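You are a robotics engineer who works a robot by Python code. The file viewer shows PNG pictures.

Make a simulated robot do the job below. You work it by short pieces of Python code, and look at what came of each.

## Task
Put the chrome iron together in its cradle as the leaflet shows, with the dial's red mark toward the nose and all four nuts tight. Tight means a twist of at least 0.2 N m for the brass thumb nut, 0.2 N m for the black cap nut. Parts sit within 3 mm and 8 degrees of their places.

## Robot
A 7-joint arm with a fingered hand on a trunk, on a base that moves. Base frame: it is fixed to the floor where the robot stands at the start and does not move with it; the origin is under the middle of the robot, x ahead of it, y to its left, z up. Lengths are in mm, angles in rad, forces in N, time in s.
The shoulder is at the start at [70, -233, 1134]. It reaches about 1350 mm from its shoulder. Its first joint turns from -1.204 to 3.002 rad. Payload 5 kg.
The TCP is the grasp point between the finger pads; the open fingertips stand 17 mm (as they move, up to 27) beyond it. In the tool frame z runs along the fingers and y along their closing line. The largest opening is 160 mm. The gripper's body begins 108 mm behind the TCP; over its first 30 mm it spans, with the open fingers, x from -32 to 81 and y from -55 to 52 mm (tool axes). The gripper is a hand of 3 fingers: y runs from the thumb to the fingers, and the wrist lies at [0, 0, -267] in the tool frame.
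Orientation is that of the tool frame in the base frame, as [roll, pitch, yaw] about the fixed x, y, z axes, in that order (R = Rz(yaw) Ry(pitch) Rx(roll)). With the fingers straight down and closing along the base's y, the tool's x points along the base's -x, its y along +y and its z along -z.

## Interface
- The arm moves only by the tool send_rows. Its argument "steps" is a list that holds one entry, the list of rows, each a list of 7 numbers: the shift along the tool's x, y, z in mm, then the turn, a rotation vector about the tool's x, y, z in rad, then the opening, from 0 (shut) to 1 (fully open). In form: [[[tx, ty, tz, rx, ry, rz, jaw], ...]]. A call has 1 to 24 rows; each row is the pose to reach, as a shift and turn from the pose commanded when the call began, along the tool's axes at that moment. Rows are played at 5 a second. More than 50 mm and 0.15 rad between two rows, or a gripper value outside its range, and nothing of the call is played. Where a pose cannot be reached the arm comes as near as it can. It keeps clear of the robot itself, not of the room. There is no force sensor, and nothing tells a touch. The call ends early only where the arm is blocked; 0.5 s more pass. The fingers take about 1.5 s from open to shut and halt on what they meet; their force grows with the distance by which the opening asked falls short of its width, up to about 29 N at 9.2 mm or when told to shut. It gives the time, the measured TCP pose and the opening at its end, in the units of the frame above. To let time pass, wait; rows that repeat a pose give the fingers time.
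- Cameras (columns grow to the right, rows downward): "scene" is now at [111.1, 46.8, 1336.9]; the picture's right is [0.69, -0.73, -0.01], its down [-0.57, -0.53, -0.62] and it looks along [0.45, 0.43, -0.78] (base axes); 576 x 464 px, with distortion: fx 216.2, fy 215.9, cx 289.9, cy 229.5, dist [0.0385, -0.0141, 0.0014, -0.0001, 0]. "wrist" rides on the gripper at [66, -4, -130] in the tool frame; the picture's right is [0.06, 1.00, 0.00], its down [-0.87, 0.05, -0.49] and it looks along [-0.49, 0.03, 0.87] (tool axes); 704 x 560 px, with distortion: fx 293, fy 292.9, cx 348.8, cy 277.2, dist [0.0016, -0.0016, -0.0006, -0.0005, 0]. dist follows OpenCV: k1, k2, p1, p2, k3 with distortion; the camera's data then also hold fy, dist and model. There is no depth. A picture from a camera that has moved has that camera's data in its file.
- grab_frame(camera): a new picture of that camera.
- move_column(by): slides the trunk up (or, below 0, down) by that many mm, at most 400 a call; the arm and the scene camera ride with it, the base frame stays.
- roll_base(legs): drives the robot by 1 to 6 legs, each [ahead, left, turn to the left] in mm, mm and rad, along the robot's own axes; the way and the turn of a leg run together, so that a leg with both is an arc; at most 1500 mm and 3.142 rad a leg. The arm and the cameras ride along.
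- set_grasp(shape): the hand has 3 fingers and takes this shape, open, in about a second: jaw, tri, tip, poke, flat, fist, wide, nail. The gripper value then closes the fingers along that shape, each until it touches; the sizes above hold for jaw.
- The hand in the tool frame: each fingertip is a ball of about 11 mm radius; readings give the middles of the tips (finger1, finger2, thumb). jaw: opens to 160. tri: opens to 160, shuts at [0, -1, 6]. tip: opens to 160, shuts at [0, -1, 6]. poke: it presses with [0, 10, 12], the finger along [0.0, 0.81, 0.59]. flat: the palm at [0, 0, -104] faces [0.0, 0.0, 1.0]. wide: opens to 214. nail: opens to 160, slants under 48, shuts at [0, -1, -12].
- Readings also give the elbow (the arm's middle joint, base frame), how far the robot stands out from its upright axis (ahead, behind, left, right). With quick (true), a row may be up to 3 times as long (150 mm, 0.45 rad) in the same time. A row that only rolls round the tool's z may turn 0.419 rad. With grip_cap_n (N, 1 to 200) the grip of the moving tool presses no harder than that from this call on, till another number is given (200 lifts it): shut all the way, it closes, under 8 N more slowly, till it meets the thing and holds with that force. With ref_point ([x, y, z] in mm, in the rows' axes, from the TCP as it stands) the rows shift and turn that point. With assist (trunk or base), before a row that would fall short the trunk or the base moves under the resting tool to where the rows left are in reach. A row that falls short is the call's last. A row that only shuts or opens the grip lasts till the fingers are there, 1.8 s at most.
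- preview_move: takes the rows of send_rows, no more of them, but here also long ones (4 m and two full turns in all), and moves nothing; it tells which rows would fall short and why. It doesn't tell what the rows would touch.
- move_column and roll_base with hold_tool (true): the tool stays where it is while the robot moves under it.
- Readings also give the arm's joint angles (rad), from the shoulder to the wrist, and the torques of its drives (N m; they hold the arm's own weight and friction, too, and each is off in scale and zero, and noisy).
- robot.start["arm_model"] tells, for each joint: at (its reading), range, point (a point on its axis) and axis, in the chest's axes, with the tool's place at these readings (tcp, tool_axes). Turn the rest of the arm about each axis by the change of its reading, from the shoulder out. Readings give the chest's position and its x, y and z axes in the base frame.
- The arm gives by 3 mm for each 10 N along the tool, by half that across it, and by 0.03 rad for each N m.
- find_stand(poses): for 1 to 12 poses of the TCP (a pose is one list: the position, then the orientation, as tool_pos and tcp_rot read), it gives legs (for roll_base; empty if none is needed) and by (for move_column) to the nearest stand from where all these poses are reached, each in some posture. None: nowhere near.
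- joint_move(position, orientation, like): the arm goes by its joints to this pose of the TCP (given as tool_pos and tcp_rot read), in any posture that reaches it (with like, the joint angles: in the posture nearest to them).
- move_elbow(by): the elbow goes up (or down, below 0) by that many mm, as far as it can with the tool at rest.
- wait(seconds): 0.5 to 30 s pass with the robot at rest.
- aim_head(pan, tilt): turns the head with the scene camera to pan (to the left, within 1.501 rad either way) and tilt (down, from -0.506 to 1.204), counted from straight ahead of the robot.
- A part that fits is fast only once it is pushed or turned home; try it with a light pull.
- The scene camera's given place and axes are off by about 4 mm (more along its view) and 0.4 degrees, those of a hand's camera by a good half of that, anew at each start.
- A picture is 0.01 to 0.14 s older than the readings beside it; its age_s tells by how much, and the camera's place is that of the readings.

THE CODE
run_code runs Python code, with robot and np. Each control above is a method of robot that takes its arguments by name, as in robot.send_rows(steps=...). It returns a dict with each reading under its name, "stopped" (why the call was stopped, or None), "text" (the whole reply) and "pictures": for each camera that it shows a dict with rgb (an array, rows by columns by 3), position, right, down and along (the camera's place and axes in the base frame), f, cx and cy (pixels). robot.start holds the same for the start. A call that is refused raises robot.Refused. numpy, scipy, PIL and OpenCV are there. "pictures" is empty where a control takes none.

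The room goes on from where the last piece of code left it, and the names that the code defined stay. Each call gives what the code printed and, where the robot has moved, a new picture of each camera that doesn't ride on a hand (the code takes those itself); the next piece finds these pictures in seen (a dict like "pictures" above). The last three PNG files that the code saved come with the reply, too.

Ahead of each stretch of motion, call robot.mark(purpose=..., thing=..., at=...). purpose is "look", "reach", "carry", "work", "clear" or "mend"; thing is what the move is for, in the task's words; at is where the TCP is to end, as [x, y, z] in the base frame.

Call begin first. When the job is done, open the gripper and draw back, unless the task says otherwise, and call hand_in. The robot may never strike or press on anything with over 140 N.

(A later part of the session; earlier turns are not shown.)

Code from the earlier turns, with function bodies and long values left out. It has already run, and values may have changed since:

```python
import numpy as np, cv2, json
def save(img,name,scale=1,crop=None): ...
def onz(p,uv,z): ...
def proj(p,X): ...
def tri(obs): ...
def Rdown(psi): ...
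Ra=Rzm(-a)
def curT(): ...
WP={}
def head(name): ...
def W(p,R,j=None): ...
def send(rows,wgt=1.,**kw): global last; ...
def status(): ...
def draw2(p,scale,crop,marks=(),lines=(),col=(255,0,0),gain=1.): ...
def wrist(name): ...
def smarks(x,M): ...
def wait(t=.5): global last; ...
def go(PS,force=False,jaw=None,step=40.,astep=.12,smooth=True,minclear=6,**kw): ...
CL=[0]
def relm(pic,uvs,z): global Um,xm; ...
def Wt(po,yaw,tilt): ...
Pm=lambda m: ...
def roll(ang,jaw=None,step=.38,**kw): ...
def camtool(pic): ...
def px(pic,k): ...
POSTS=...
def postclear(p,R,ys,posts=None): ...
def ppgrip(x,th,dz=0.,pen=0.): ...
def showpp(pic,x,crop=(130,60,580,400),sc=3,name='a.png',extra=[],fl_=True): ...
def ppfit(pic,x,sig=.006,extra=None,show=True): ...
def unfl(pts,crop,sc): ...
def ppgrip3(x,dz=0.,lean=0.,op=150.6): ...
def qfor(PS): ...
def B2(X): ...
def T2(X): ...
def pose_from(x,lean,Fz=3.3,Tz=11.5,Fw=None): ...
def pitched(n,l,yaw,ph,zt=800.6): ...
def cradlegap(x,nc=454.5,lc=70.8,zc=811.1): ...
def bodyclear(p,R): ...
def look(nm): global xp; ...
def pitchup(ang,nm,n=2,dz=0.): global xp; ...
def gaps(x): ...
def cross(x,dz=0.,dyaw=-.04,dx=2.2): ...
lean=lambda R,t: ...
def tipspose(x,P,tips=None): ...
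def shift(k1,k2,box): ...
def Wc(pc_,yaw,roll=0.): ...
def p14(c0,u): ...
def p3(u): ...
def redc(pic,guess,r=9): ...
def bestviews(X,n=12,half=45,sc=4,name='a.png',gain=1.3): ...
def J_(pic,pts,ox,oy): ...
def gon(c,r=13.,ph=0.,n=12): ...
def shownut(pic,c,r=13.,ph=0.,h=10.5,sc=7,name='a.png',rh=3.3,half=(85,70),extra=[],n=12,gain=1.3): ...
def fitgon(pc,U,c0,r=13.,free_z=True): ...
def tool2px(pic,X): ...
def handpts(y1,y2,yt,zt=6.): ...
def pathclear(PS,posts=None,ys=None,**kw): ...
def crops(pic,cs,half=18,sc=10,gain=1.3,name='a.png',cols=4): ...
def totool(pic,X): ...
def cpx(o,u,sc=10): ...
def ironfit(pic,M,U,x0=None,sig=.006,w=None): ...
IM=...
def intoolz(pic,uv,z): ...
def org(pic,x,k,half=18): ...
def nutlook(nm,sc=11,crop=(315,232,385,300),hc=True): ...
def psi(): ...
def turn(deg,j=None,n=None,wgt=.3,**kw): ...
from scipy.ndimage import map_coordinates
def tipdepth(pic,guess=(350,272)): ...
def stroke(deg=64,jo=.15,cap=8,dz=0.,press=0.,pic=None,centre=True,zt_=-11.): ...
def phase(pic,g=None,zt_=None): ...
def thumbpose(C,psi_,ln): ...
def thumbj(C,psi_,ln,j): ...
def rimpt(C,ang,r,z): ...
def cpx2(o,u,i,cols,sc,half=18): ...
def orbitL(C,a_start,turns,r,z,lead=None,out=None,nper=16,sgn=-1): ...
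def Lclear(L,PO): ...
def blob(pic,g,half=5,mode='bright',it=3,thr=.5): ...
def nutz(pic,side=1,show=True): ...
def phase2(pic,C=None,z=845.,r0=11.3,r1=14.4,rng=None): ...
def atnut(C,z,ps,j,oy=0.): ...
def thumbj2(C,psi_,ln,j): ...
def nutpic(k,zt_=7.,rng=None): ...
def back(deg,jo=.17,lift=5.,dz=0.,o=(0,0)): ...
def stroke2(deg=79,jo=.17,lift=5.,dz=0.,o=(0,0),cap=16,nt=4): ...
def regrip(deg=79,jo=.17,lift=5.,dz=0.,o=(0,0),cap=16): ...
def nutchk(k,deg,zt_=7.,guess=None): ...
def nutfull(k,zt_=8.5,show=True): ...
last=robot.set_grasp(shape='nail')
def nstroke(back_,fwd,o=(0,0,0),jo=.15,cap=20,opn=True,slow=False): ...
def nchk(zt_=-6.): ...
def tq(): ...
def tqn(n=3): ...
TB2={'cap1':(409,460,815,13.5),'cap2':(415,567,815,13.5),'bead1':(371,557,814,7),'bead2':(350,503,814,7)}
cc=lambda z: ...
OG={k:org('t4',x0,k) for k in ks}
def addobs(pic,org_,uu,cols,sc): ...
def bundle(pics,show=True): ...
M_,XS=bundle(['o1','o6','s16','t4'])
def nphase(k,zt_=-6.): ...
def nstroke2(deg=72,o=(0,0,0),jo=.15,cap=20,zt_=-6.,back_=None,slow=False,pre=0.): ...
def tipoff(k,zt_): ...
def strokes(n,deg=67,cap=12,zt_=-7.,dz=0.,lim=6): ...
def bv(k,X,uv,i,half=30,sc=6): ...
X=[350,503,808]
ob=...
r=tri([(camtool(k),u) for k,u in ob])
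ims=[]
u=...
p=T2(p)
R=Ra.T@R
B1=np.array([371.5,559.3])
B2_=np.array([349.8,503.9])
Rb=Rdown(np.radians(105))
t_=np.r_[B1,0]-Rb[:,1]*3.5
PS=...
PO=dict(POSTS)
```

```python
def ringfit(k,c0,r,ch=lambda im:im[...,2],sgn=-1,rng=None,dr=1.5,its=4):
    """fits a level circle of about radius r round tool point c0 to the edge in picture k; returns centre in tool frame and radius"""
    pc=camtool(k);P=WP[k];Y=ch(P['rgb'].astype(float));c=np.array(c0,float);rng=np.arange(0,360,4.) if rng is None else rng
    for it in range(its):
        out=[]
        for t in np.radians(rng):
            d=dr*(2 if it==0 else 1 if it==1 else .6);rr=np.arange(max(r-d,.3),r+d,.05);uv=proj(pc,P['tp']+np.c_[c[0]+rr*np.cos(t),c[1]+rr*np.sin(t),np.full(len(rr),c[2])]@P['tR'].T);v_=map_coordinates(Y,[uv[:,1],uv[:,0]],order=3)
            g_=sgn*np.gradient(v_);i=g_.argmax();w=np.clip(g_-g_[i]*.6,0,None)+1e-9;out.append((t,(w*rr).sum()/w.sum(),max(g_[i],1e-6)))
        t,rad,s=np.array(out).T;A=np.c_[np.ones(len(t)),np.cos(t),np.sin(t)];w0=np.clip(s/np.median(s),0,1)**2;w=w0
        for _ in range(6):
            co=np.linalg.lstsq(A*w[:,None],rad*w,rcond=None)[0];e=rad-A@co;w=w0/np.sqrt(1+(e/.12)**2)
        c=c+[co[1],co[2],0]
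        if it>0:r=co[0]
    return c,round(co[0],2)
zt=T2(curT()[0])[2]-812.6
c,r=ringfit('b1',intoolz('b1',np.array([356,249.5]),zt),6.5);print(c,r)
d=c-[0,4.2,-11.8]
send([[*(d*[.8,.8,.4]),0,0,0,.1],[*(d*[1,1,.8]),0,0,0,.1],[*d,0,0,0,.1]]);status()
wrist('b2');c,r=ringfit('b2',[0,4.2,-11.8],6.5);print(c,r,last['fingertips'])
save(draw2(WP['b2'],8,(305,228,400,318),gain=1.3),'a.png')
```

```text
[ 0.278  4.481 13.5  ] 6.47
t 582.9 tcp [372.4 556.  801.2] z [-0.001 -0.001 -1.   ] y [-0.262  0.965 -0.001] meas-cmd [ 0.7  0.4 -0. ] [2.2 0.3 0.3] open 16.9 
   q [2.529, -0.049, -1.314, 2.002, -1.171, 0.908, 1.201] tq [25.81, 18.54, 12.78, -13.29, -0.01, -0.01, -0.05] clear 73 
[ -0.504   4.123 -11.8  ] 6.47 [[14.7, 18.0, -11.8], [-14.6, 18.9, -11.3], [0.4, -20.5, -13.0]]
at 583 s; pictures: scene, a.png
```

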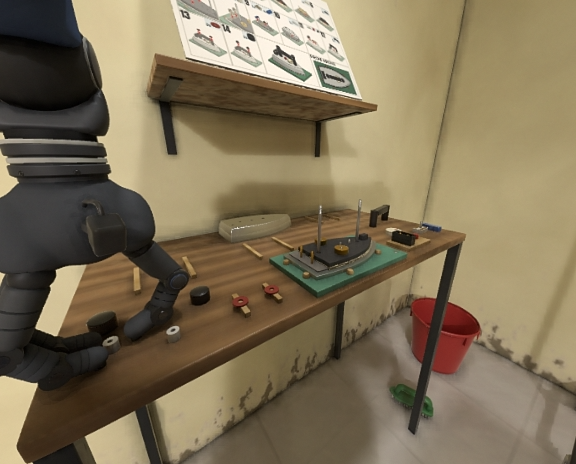

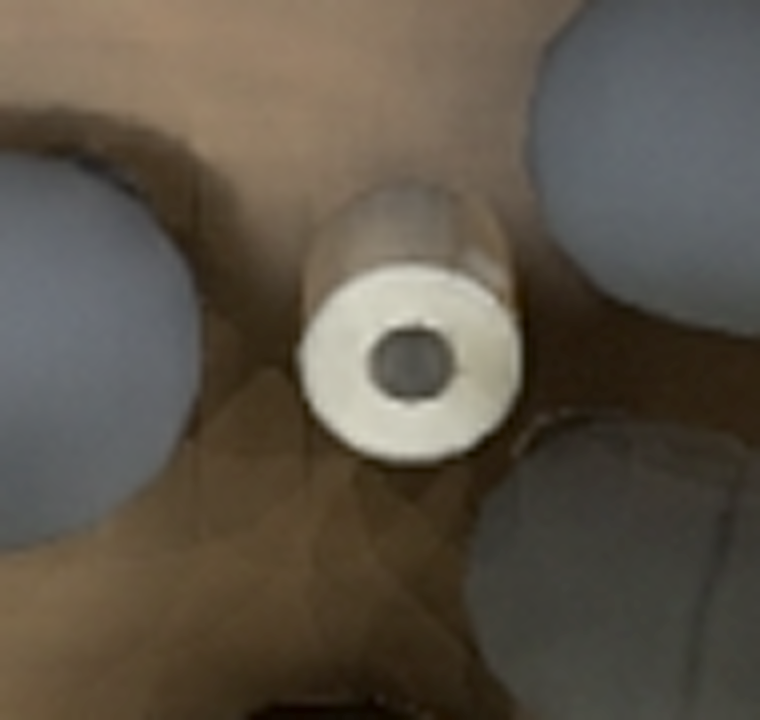

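```python
send([[-.5,0,1.6,0,0,0,.1],[-.5,0,1.6,0,0,0,.004]],grip_cap_n=4);wait(.5);status()
wrist('b3');c,r=ringfit('b3',[0,4.2,-12.3],6.5);print(c,r,ringfit('b3',c,2.5,sgn=1,dr=.8),last['fingertips'])
save(np.hstack([draw2(WP[k],8,(305,228,400,318),gain=1.3) for k in('b2','b3')]),'a.png')
```

```text
584.8 opening 0.0 tips [[14.2, 9.4, -11.7], [-15.2, 8.1, -12.0], [0.4, -11.2, -14.0]] tq [25.77, 18.61, 13.06, -12.04, 0.01, -0.19, -0.03] [372.1 556.1 800. ]
t 584.8 tcp [372.1 556.1 800. ] z [-0.001  0.001 -1.   ] y [-0.262  0.965  0.002] meas-cmd [-0.   0.3  0.2] [3.7 0.8 0.2] open 0.0 
   q [2.525, -0.049, -1.316, 2.004, -1.171, 0.904, 1.201] tq [25.77, 18.61, 13.06, -12.04, 0.01, -0.19, -0.03] clear 72 
[ -0.599   3.76  -12.3  ] 5.34 (array([ -0.267,   3.448, -12.3  ]), np.float64(2.63)) [[14.2, 9.4, -11.7], [-15.2, 8.1, -12.0], [0.4, -11.2, -14.0]]
at 585 s; pictures: scene, a.png
```

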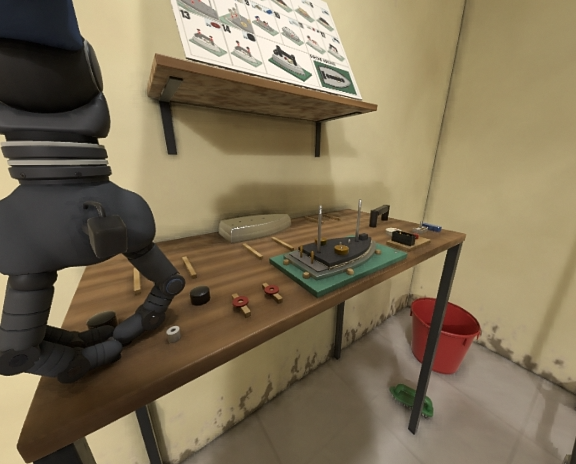

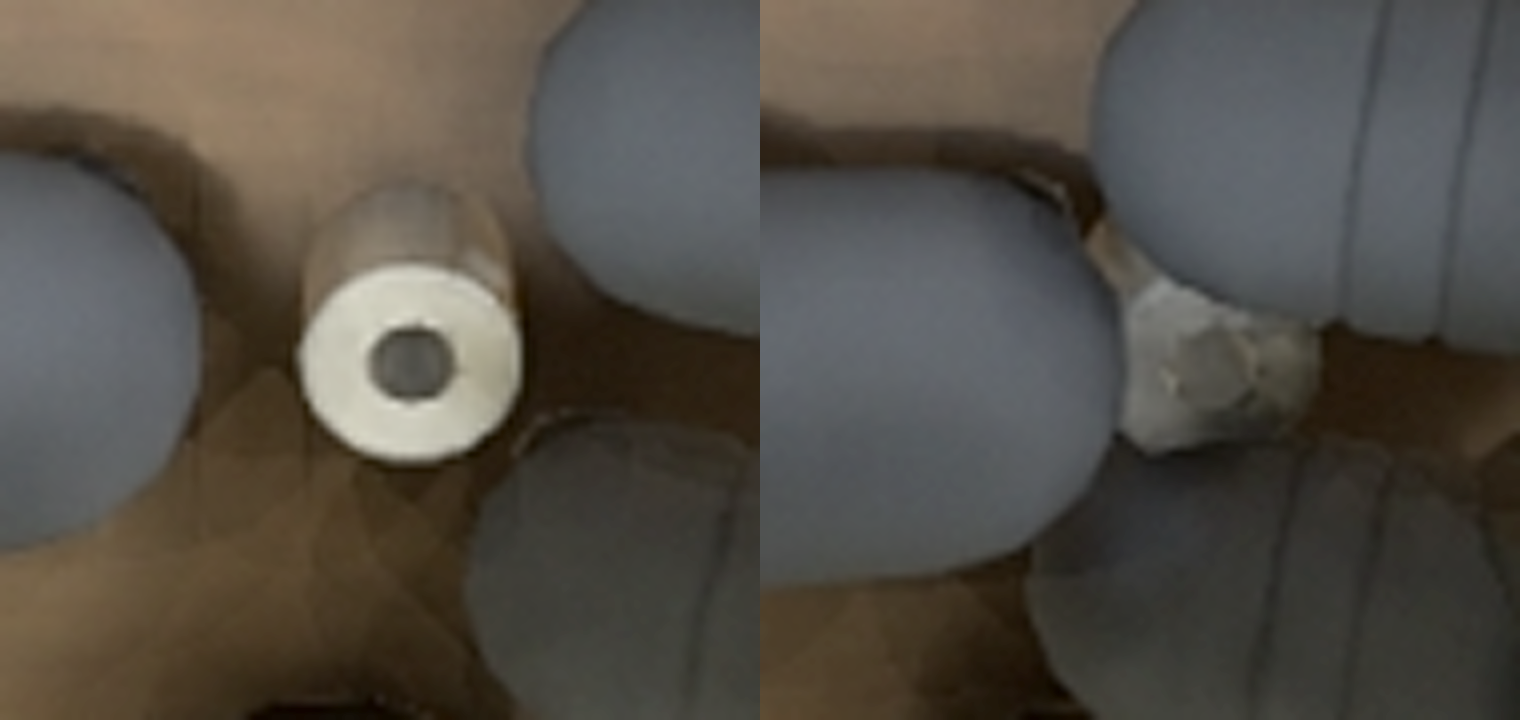

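```python
robot.mark(purpose='carry',thing='first white bead',at=B2([399.5,277,840]).tolist())
send([[0,0,-3,0,0,0,.004],[0,0,-7,0,0,0,.004]]);wrist('b4');print(last['fingertips'],last['clock'])
hh=head('h');u=np.round(proj(hh,B2([371.5,559,815]))).astype(int)
save(np.hstack([draw2(WP[k],12,(335,245,390,300),gain=1.5) for k in('b3','b4')]),'a.png');save(draw2(hh,8,(u[0]-50,u[1]-35,u[0]+50,u[1]+35),gain=1.5),'b.png')
```

```text
[[14.2, 9.4, -11.7], [-15.2, 8.1, -12.0], [0.4, -11.2, -14.0]] 585.7
at 586 s; pictures: scene, a.png, b.png
```

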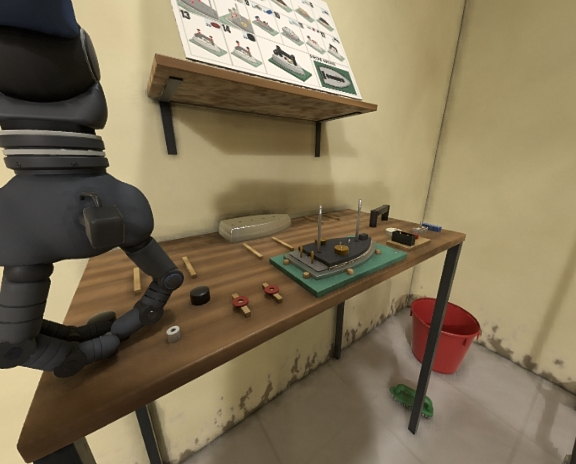

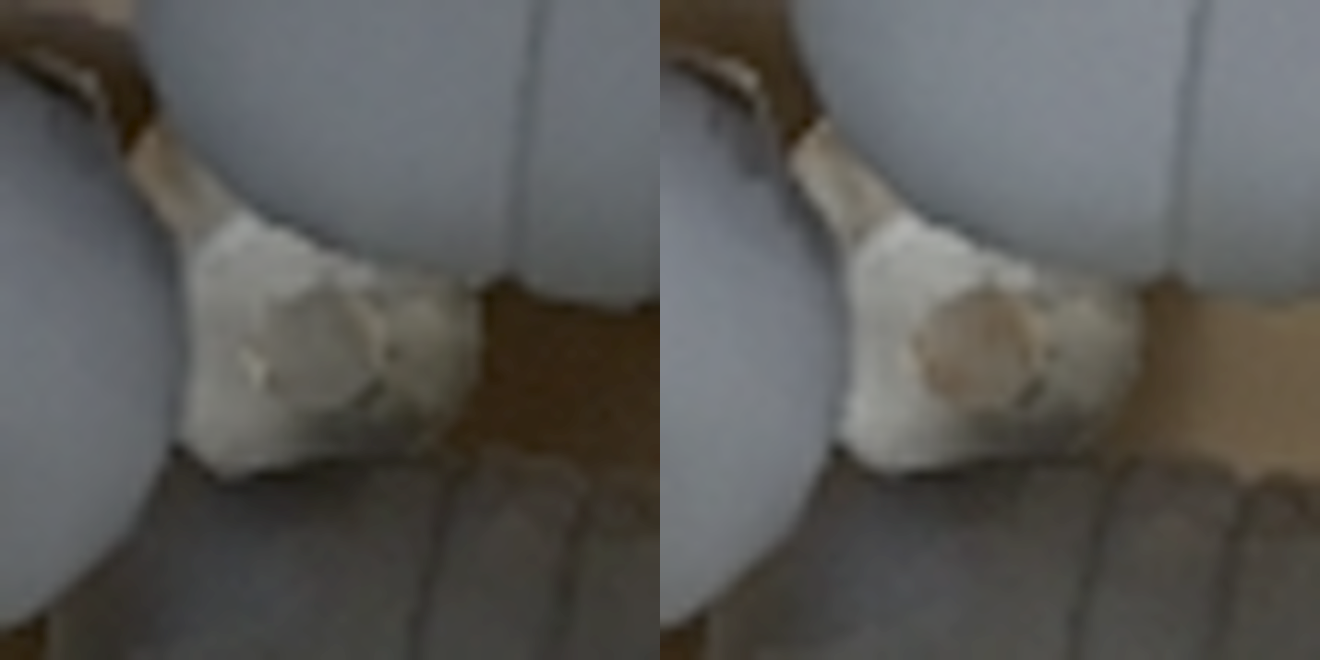

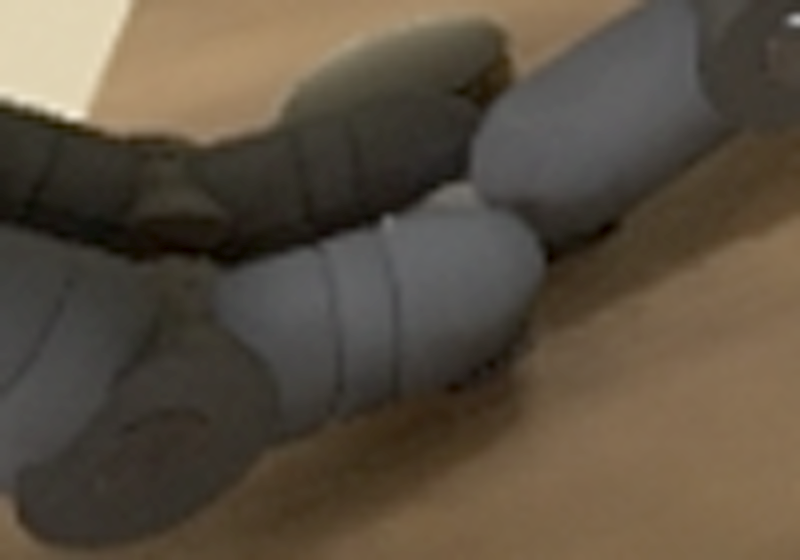

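```python
top=intoolz('b4',cpx(np.array([335,245]),(980-660,347),12),-12.3);e=intoolz('b4',cpx(np.array([335,245]),(805-660,137),12),-.3);print(top,e,np.hypot(*(e-top)[:2]))
Rb=Rdown(np.radians(105));TT=np.array([399.5,280.,0]);t_=TT-Rb@np.array([top[0],top[1]-.7,0])
PS=[W([375,545,840],Rb),W([398,420,868],Rb),W(t_+[4,45,868],Rb),W(t_+[5,10,865],Rb),W(t_+[0,0,857],Rb)]
PO=dict(POSTS);PO.update(TB2);PO.pop('bead1')
L=pathclear(PS,PO,step=38.,ys=(11,11,12))
go(PS,step=38.)
wrist('b5');print(last['fingertips']);save(WP['b5']['rgb'],'b.png',1.5)
save(np.hstack([draw2(WP[k],12,(335,235,390,300),gain=1.5) for k in('b4','b5')]),'a.png')
```

```text
[ -0.254   6.554 -12.3  ] [ 2.593 -0.532 -0.3  ] 7.635937100012037
{'rear': (7.3, 38, 9), 'sfar': (20.8, 40, 9), 'tfar': (14.9, 18, 9), 'tnear': (15.0, 0, 9), 'cap2': (17.9, 18, 0)}
rows 10 err 0.0 clear min 75 end 81 q end [ 2.59  0.22 -1.73  1.86 -1.31  0.97  0.53] | every row is in reach
rows 10 err 0.0 clear min 75 end 81 q end [ 2.59  0.22 -1.73  1.86 -1.31  0.97  0.53] | every row is in reach
t 588.3 tcp [400.4 272.7 857.5] z [-0.002 -0.005 -1.   ] y [-0.256  0.967 -0.005] meas-cmd [-0.2 -0.3  0.3] [-1.6  2.2 -2.8] open 0.0 
   q [2.642, 0.208, -1.785, 1.869, -1.236, 0.998, 0.55] tq [32.8, 8.54, 11.19, -13.31, -0.14, -0.14, -0.15] clear 81 
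[[14.7, 7.0, -11.7], [-15.2, 4.6, -11.9], [0.0, -8.9, -14.2]]
at 588 s; pictures: scene, b.png, a.png
```

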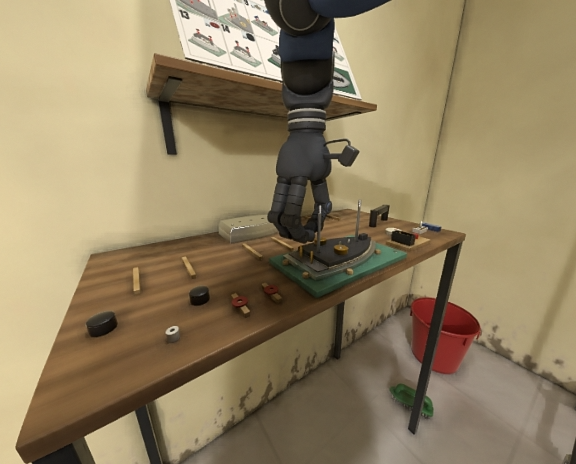

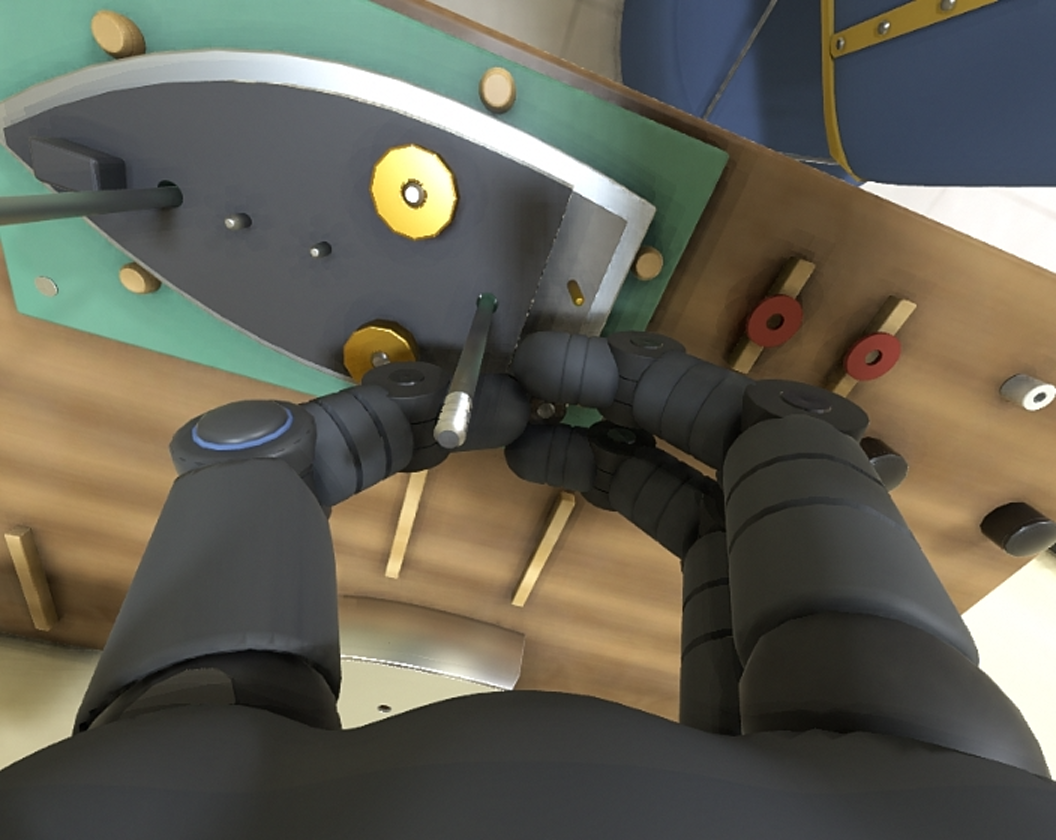

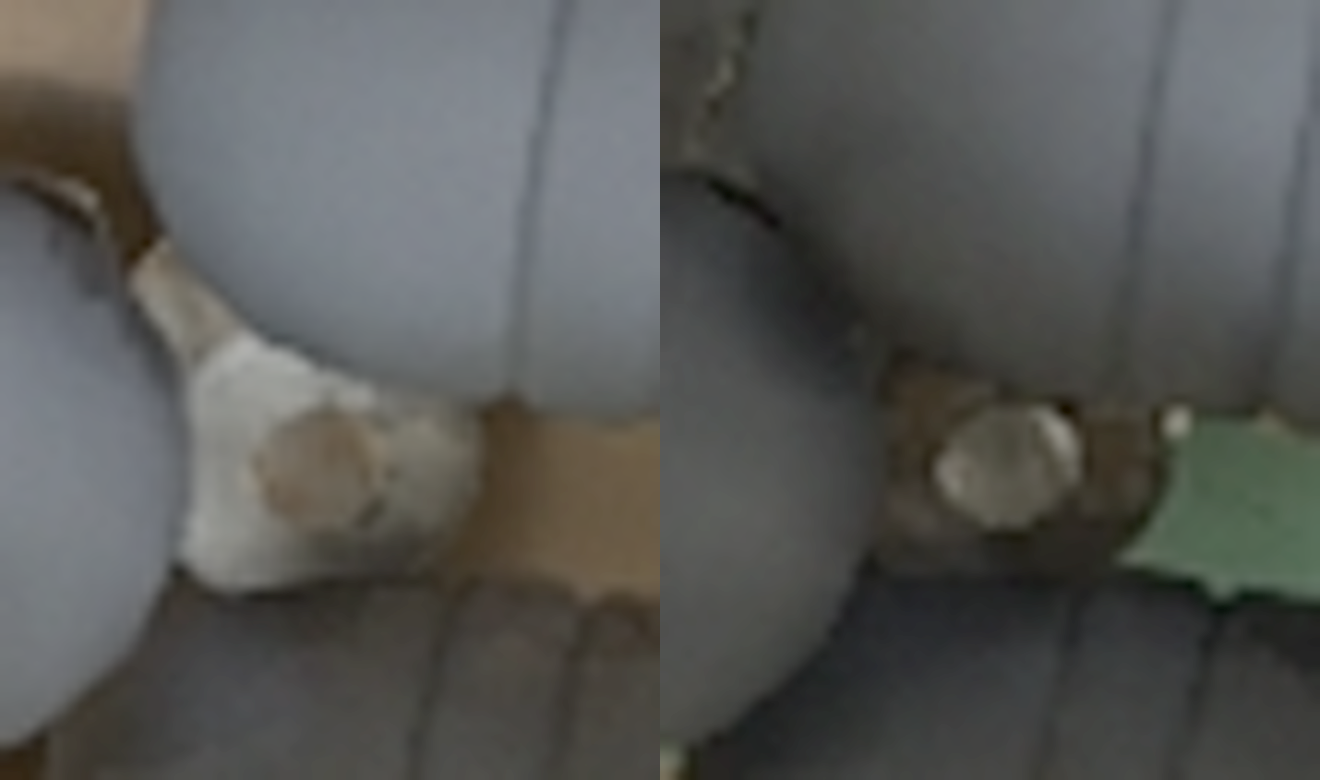

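```python
IM.update({k:tuple(v) for k,v in M_.items()});IM['tnb']=(IM['tn'][0],IM['tn'][1],-8.7);IM['tfb']=(IM['tf'][0],IM['tf'][1],-8.7)
x0=np.r_[383.1,252.2,832,0,0,-.003]
def marks_(pic,ks,cols=4,sc=10):
    global OG,KS,CS
    OG={k:org(pic,x0,k) for k in ks};KS=[k for k in ks if 0<OG[k][0]<668 and 0<OG[k][1]<524];OG={k:OG[k] for k in KS};CS=(cols,sc);print(KS)
    crops(pic,[OG[k]+18 for k in KS],cols=cols,sc=sc)
marks_('b5',['rt','sn','sf','p1','p2','tn','rb','fb'])
```

```text
['rt', 'sn', 'sf', 'p1', 'p2', 'tn', 'rb', 'fb']
at 588 s; pictures: a.png
```

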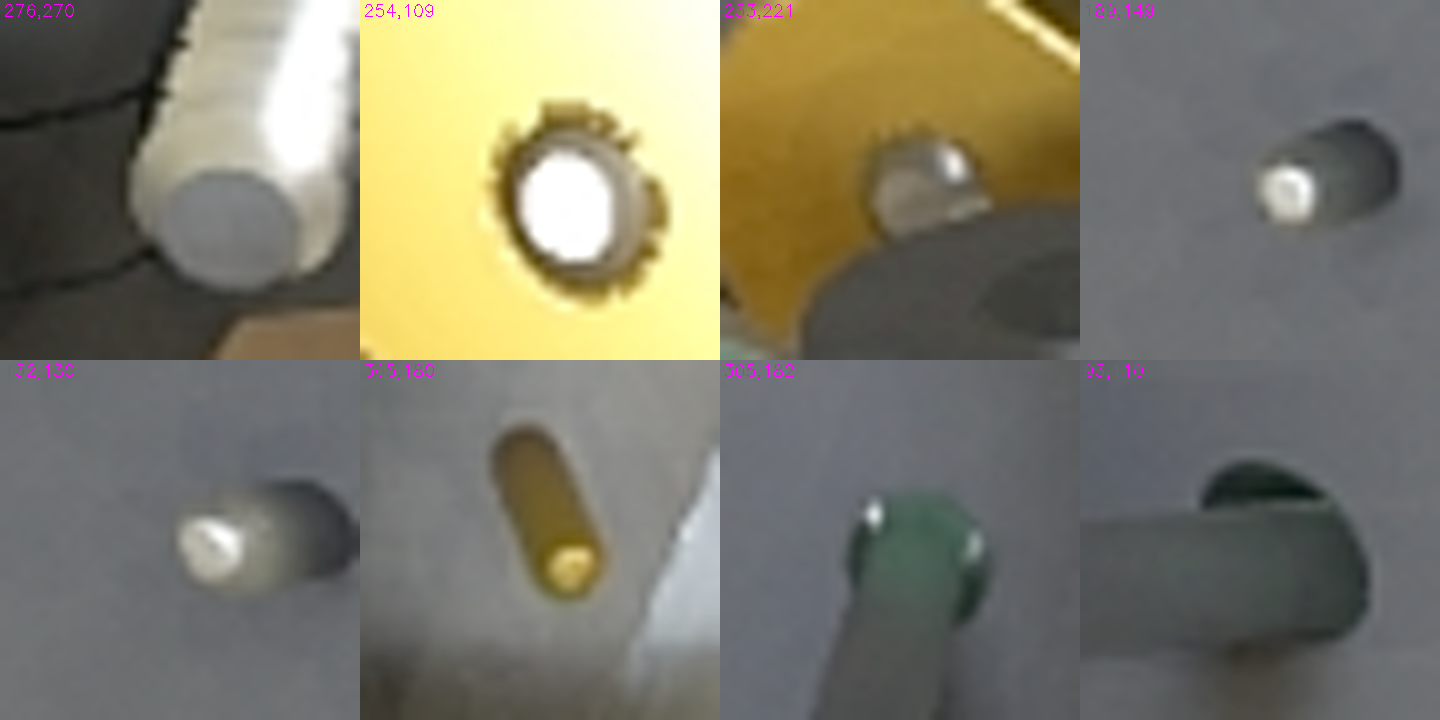

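```python
addobs('b5',OG,{'rt':(229,229),'sn':(566,206),'sf':(913,200),'p1':(1286,193),'p2':(211,549),'tn':(570,568),'rb':(920,563),'fb':(1283,553)},*CS)
M_,XS=bundle(['o1','o6','s16','t4','b5'])
def intoolM(pic,key,M=None): P=WP[pic];return (smarks(XS[pic],[(M or M_)[key] if isinstance(key,str) else key])[0]-P['tp'])@P['tR']
print('terminal in tool',intoolM('b5','tf'),'bead top',intoolz('b5',cpx(np.array([335,235]),(1008-660,467),12),-12.))
```

```text
{'rt': [0.0, 0.0, 89.5], 'ft': [0.0, -106.0, 89.5], 'sn': [-28.0, -30.0, 13.0], 'sf': [28.0, -30.0, 13.0], 'rb': [-0.6, 0.2, 0.0], 'snb': [-28.6, -29.8, 0.0], 'fb': [-1.0, -105.8, 0.0], 'sfb': [27.4, -29.8, 0.0], 'p1': [-0.8, -56.7, 9.4], 'p2': [-0.9, -82.7, 9.4], 'tf': [16.4, 27.7, 15.4], 'tn': [-15.5, 27.7, 15.4]} cost 36.5
o1 [383.199 250.687 830.934  -0.003  -0.003   0.001] {'rt': [0.0, 0.1], 'ft': [-0.0, -0.1], 'p1': [-0.1, 0.1], 'p2': [-0.1, 0.2], 'sf': [0.1, -0.3]}
o6 [382.61  252.622 832.868  -0.002   0.002   0.012] {'rt': [-0.0, 0.1], 'rb': [-0.6, 1.8], 'sn': [0.0, -0.4], 'snb': [-0.0, 0.6], 'sf': [0.1, -0.1]}
s16 [383.386 253.171 832.043  -0.002   0.003   0.002] {'rt': [0.9, -0.2], 'rb': [0.9, -0.9], 'sn': [0.3, 1.1], 'sf': [-0.3, 0.1], 'p2': [0.3, -0.6], 'ft': [-0.4, 0.0], 'fb': [0.6, -1.2], 'tf': [-0.0, -0.2], 'tn': [-0.3, -0.2]}
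t4 [383.585 253.078 833.469  -0.002  -0.005  -0.007] {'rt': [0.1, -0.0], 'sf': [0.2, 0.2], 'p1': [0.3, 0.1], 'p2': [-0.1, -0.1], 'fb': [-0.9, -0.1], 'ft': [-0.1, -0.1], 'tn': [-0.3, 0.4], 'tf': [-0.0, -0.5]}
b5 [383.59  253.401 832.304  -0.002   0.002  -0.01 ] {'rt': [-0.2, -0.1], 'sn': [0.2, -0.2], 'sf': [0.5, 0.2], 'p1': [0.2, 0.1], 'p2': [-0.4, -0.1], 'tn': [-0.3, 0.0], 'rb': [-0.1, 0.2], 'fb': [0.4, -0.0]}
terminal in tool [-2.05   8.055  9.837] bead top [ -0.347   7.67  -12.   ]
at 588 s; pictures: none, as the robot has not moved
```

```python
send([[-1.75,1.5,3,0,0,0,.004],[-1.75,1.5,7,0,0,0,.004],[-1.75,1.5,11,0,0,0,.004],[-1.75,1.5,15,0,0,0,.004]]);status()
wrist('b6');print(last['fingertips'])
save(np.hstack([draw2(WP[k],12,(335,235,390,300),gain=1.7) for k in('b5','b6')]),'a.png')
```

```text
t 589.6 tcp [402.4 275.1 842.3] z [-0.001 -0.007 -1.   ] y [-0.256  0.967 -0.007] meas-cmd [0.4 0.2 0.1] [-3.3  1.5 -2.7] open 0.0 
   q [2.618, 0.208, -1.773, 1.892, -1.225, 0.969, 0.583] tq [32.0, 9.79, 11.77, -12.46, 0.03, 0.01, 0.03] clear 80 
[[14.2, 5.3, -12.2], [-15.2, 4.6, -11.9], [0.0, -8.9, -14.2]]
at 590 s; pictures: scene, a.png
```

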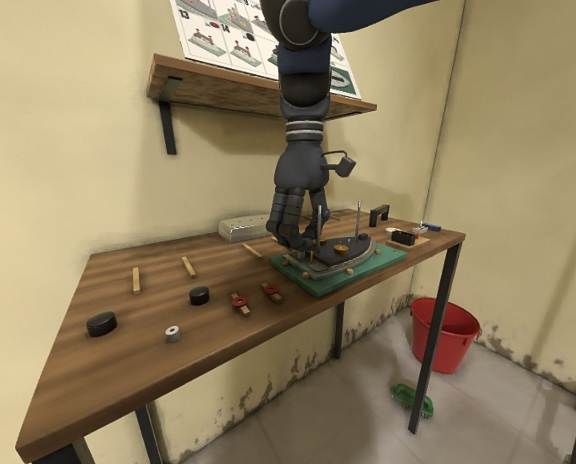

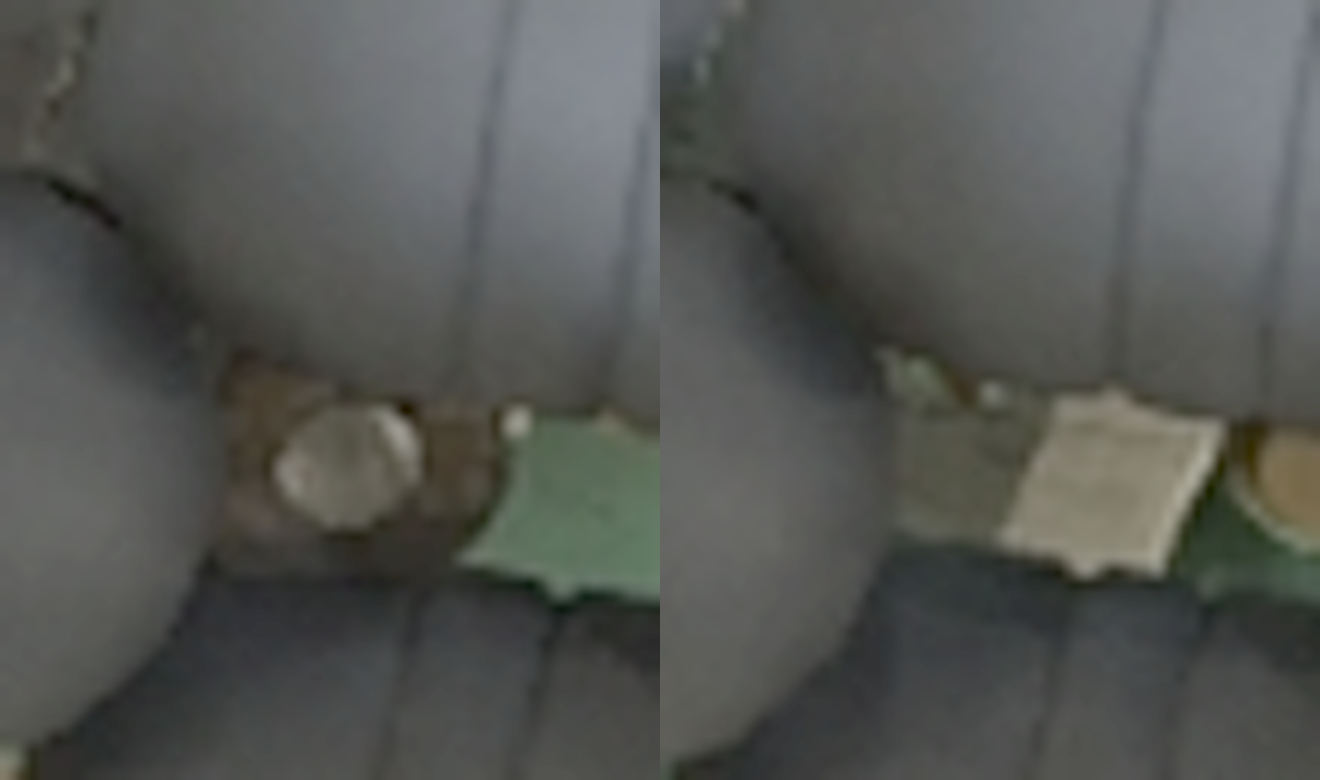

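```python
robot.mark(purpose='clear',thing='first white bead',at=B2([402,277,868]).tolist())
send([[0,0,-2,0,0,0,.04],[0,0,-10,0,0,0,.1],[0,0,-18,0,0,0,.1]],grip_cap_n=200);wait(.5)
wrist('b7');save(WP['b7']['rgb'],'b.png',1.5);h=head('h41');u=np.round(proj(h,B2([390,280,835]))).astype(int)
save(np.hstack([draw2(WP['b7'],8,(310,205,400,290),gain=1.6),draw2(h,14,(u[0]-28,u[1]-25,u[0]+28,u[1]+24),gain=1.5)[:680]]),'a.png')
```

```text
591.1 opening 13.4 tips [[15.3, 18.1, -11.5], [-15.5, 17.5, -10.6], [0.7, -19.4, -13.5]] tq [32.07, 9.22, 11.02, -12.27, -0.04, 0.0, 0.0] [401.5 274.8 860.7]
at 591 s; pictures: scene, b.png, a.png
```

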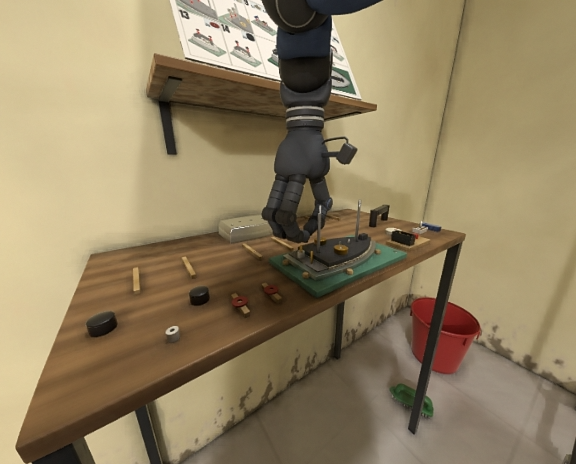

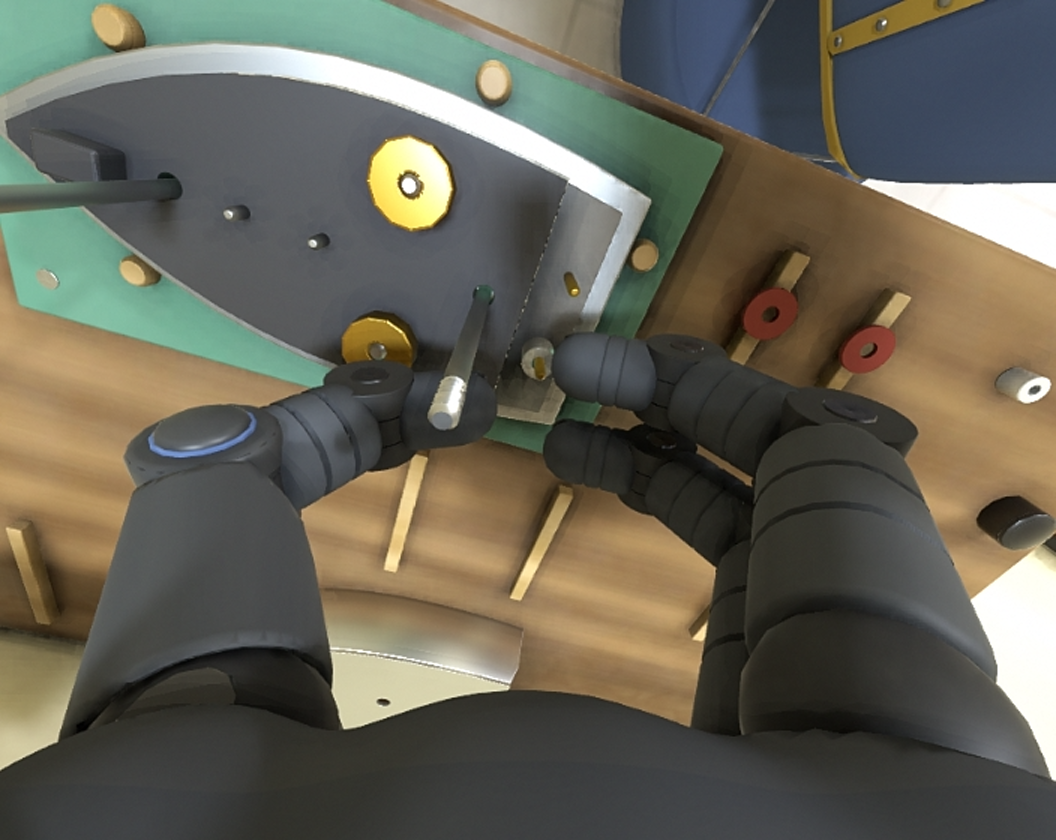

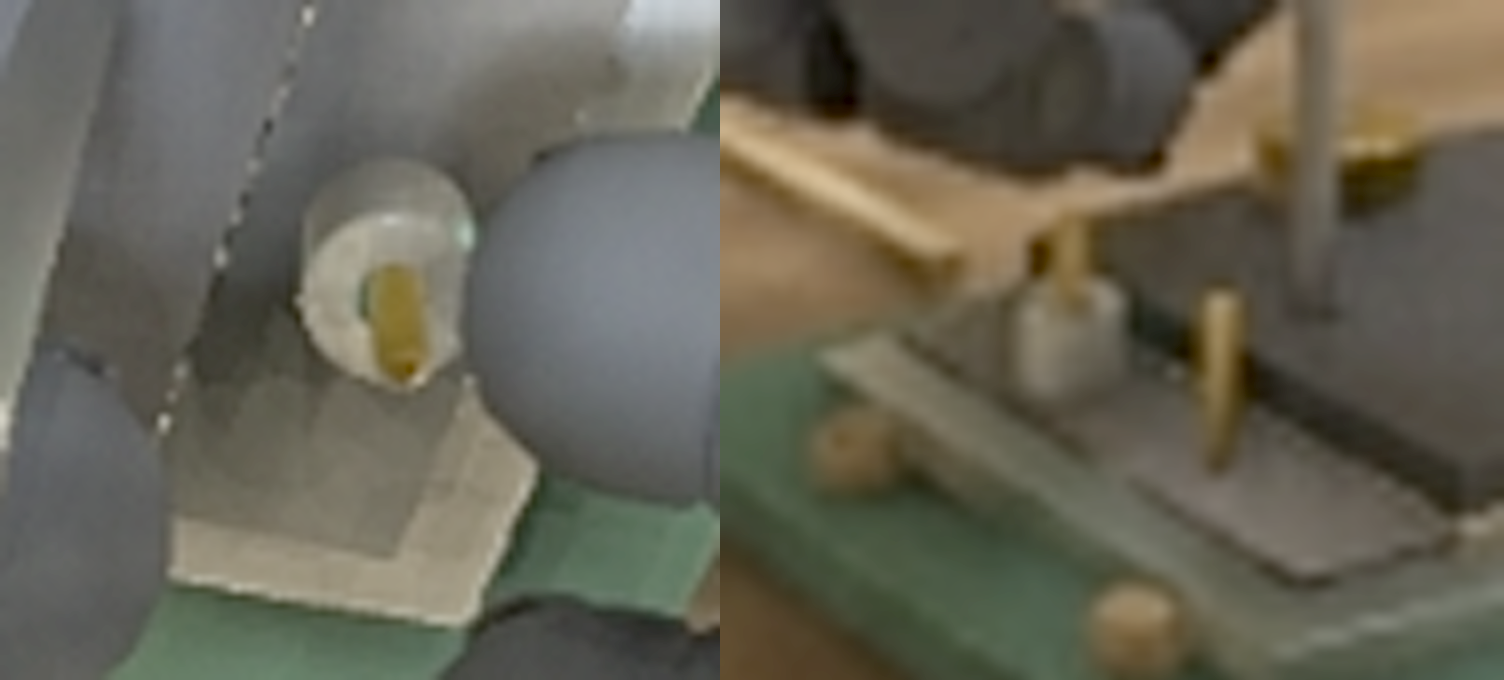

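```python
robot.mark(purpose='reach',thing='second white bead',at=B2([B2_[0],B2_[1],800]).tolist())
Rb=Rdown(np.radians(75));t_=np.r_[B2_,0]-Rb[:,1]*4.2
PS=[W([404,300,868],Rdown(np.radians(104)),.1),W([392,370,868],Rdown(np.radians(98)),.1),W(t_+[6,-35,850],Rdown(np.radians(80)),.1),W(t_+[0,-2,834],Rb,.1),W(t_+[0,0,824],Rb,.1)]
PO=dict(POSTS);PO.update(TB2);PO.pop('bead1')
L=pathclear(PS,PO,step=38.)
if CL[0]>8:
    go(PS,step=38.)
    wrist('b8');zt=T2(curT()[0])[2]-812.3
    c,r=ringfit('b8',[0,4.2,zt],6.5,dr=2.);print(c,r);save(draw2(WP['b8'],4,(260,180,450,330),gain=1.3,marks=[WP['b8']['tp']+WP['b8']['tR']@c]),'a.png')
```

```text
{'rear': (13.2, 40, 0), 'tfar': (22.6, 36, 0), 'bead2': (16.7, 18, 7)}
rows 8 err 0.0 clear min 78 end 96 q end [ 2.54  0.06 -1.34  2.04 -1.2   0.95  1.64] | every row is in reach
rows 8 err 0.0 clear min 78 end 96 q end [ 2.54  0.06 -1.34  2.04 -1.2   0.95  1.64] | every row is in reach
t 593.1 tcp [348.5 499.5 823.9] z [ 0.006  0.    -1.   ] y [0.256 0.967 0.002] meas-cmd [-0.6 -0.4  0.3] [-1.2 -4.  -0.3] open 13.4 
   q [2.545, 0.068, -1.347, 2.046, -1.187, 0.949, 1.646] tq [26.13, 14.47, 12.82, -12.99, 0.08, -0.1, -0.15] clear 96 
[ 0.569  4.242 11.6  ] 6.7
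at 593 s; pictures: scene, a.png
```

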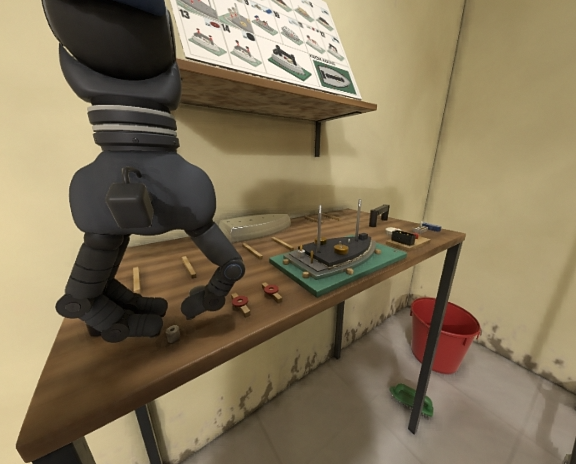

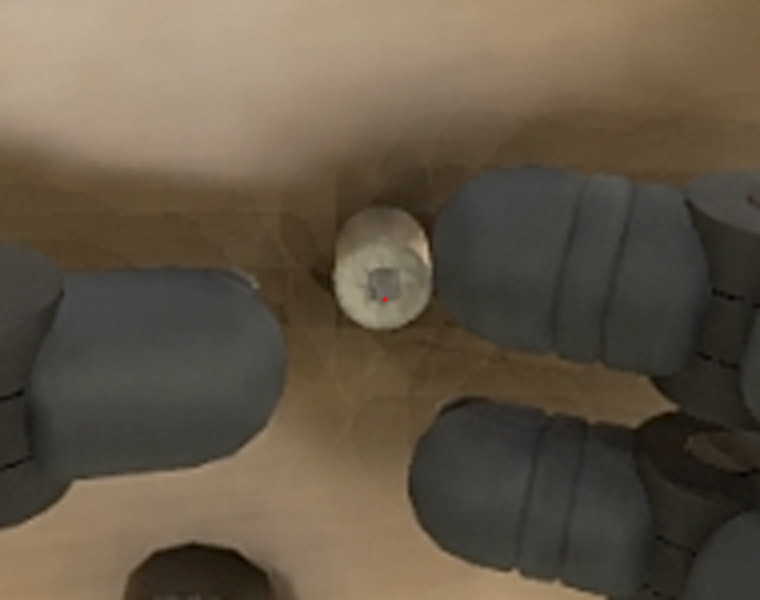

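```python
d=c-[0,4.6,-12.4]
send([[*(d*[.8,.8,.4]),0,0,0,.1],[*(d*[1,1,.8]),0,0,0,.1],[*d,0,0,0,.1],[*d,0,0,0,.013]],grip_cap_n=3);wait(.5);status()
wrist('b9');print(last['fingertips'])
save(draw2(WP['b9'],12,(325,240,390,300),gain=1.7),'a.png')
```

```text
595.6 opening 0.1 tips [[14.6, 8.4, -11.9], [-14.8, 9.5, -12.0], [-0.4, -10.6, -13.3]] tq [28.14, 14.15, 12.07, -11.68, 0.04, -0.06, -0.07] [347.8 499.  799.1]
t 595.6 tcp [347.8 499.  799.1] z [ 0.005  0.004 -1.   ] y [0.254 0.967 0.006] meas-cmd [-0.5 -0.7 -0.5] [ 3.1 -2.9  2.5] open 0.1 
   q [2.508, 0.061, -1.346, 2.082, -1.171, 0.906, 1.681] tq [28.14, 14.15, 12.07, -11.68, 0.04, -0.06, -0.07] clear 71 
[[14.6, 8.4, -11.9], [-14.8, 9.5, -12.0], [-0.4, -10.6, -13.3]]
at 596 s; pictures: scene, a.png
```

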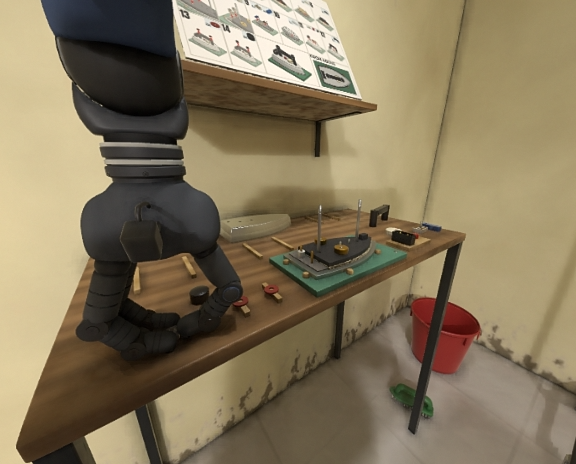

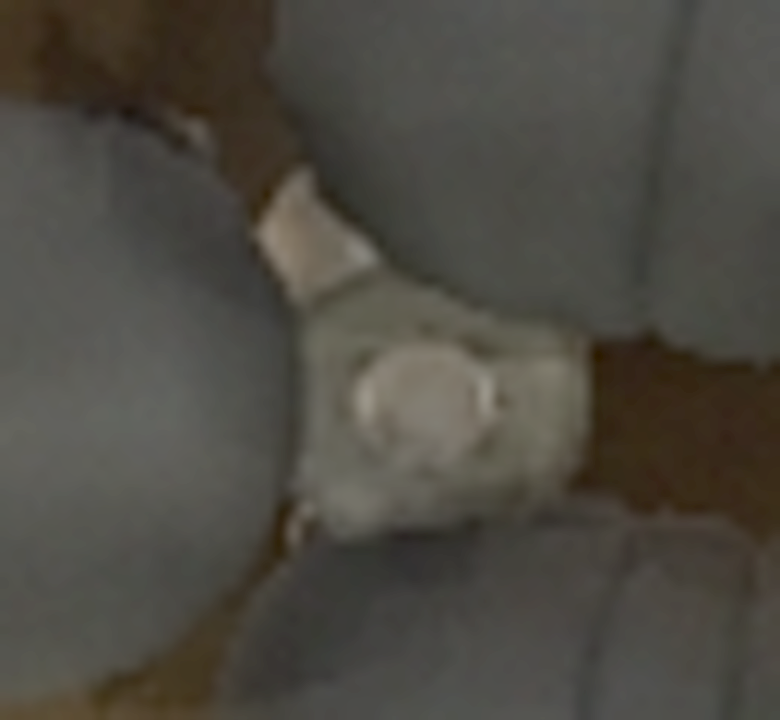

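```python
top=intoolz('b9',cpx(np.array([325,240]),(427,402),12),-12.3);print(top)
robot.mark(purpose='carry',thing='second white bead',at=B2([366,274.5,840]).tolist())
p=T2(curT()[0]);TT=np.array([368.2,281.,0]);t_=TT-Rb@np.array([top[0],top[1]-.5,0])
PS=[W(p+[0,-2,16],Rb),W([356,440,852],Rb),W(t_+[-3,50,866],Rb),W(t_+[-4,12,864],Rb),W(t_+[0,0,855],Rb)]
PO=dict(POSTS);PO.update(TB2);PO.pop('bead1');PO.pop('bead2')
L=pathclear(PS,PO,step=42.,ys=(9,9,11))
go(PS,step=42.,grip_cap_n=1.5)
wrist('b10');print(last['fingertips']);save(WP['b10']['rgb'],'b.png',1.5)
save(np.hstack([draw2(WP[k],12,(335,235,390,300),gain=1.7) for k in('b9','b10')]),'c.png')
marks_('b10',['rt','sn','sf','p1','p2','tf','rb','fb'])
```

```text
[ -0.066   6.029 -12.3  ]
{'rear': (6.1, 38, 7), 'snear': (19.6, 41, 7), 'tfar': (13.5, 18, 7), 'tnear': (13.0, 36, 7)}
rows 8 err 0.0 clear min 88 end 115 q end [ 2.59  0.27 -1.69  1.93 -1.33  0.97  1.08] | every row is in reach
rows 8 err 0.0 clear min 88 end 115 q end [ 2.59  0.27 -1.69  1.93 -1.33  0.97  1.08] | every row is in reach
t 597.8 tcp [366.1 276.4 854.8] z [-0.005 -0.002 -1.   ] y [ 0.261  0.965 -0.004] meas-cmd [-1.   0.1 -0.6] [0.6 1.8 0.1] open 0.1 
   q [2.637, 0.262, -1.742, 1.941, -1.258, 0.993, 1.103] tq [31.79, 6.08, 11.06, -13.12, -0.08, -0.16, -0.03] clear 115 
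[[14.6, 8.4, -11.9], [-14.8, 9.5, -12.0], [-0.4, -10.6, -13.3]]
['rt', 'sn', 'sf', 'p1', 'p2', 'tf', 'rb', 'fb']
at 598 s; pictures: scene, b.png, c.png, a.png
```

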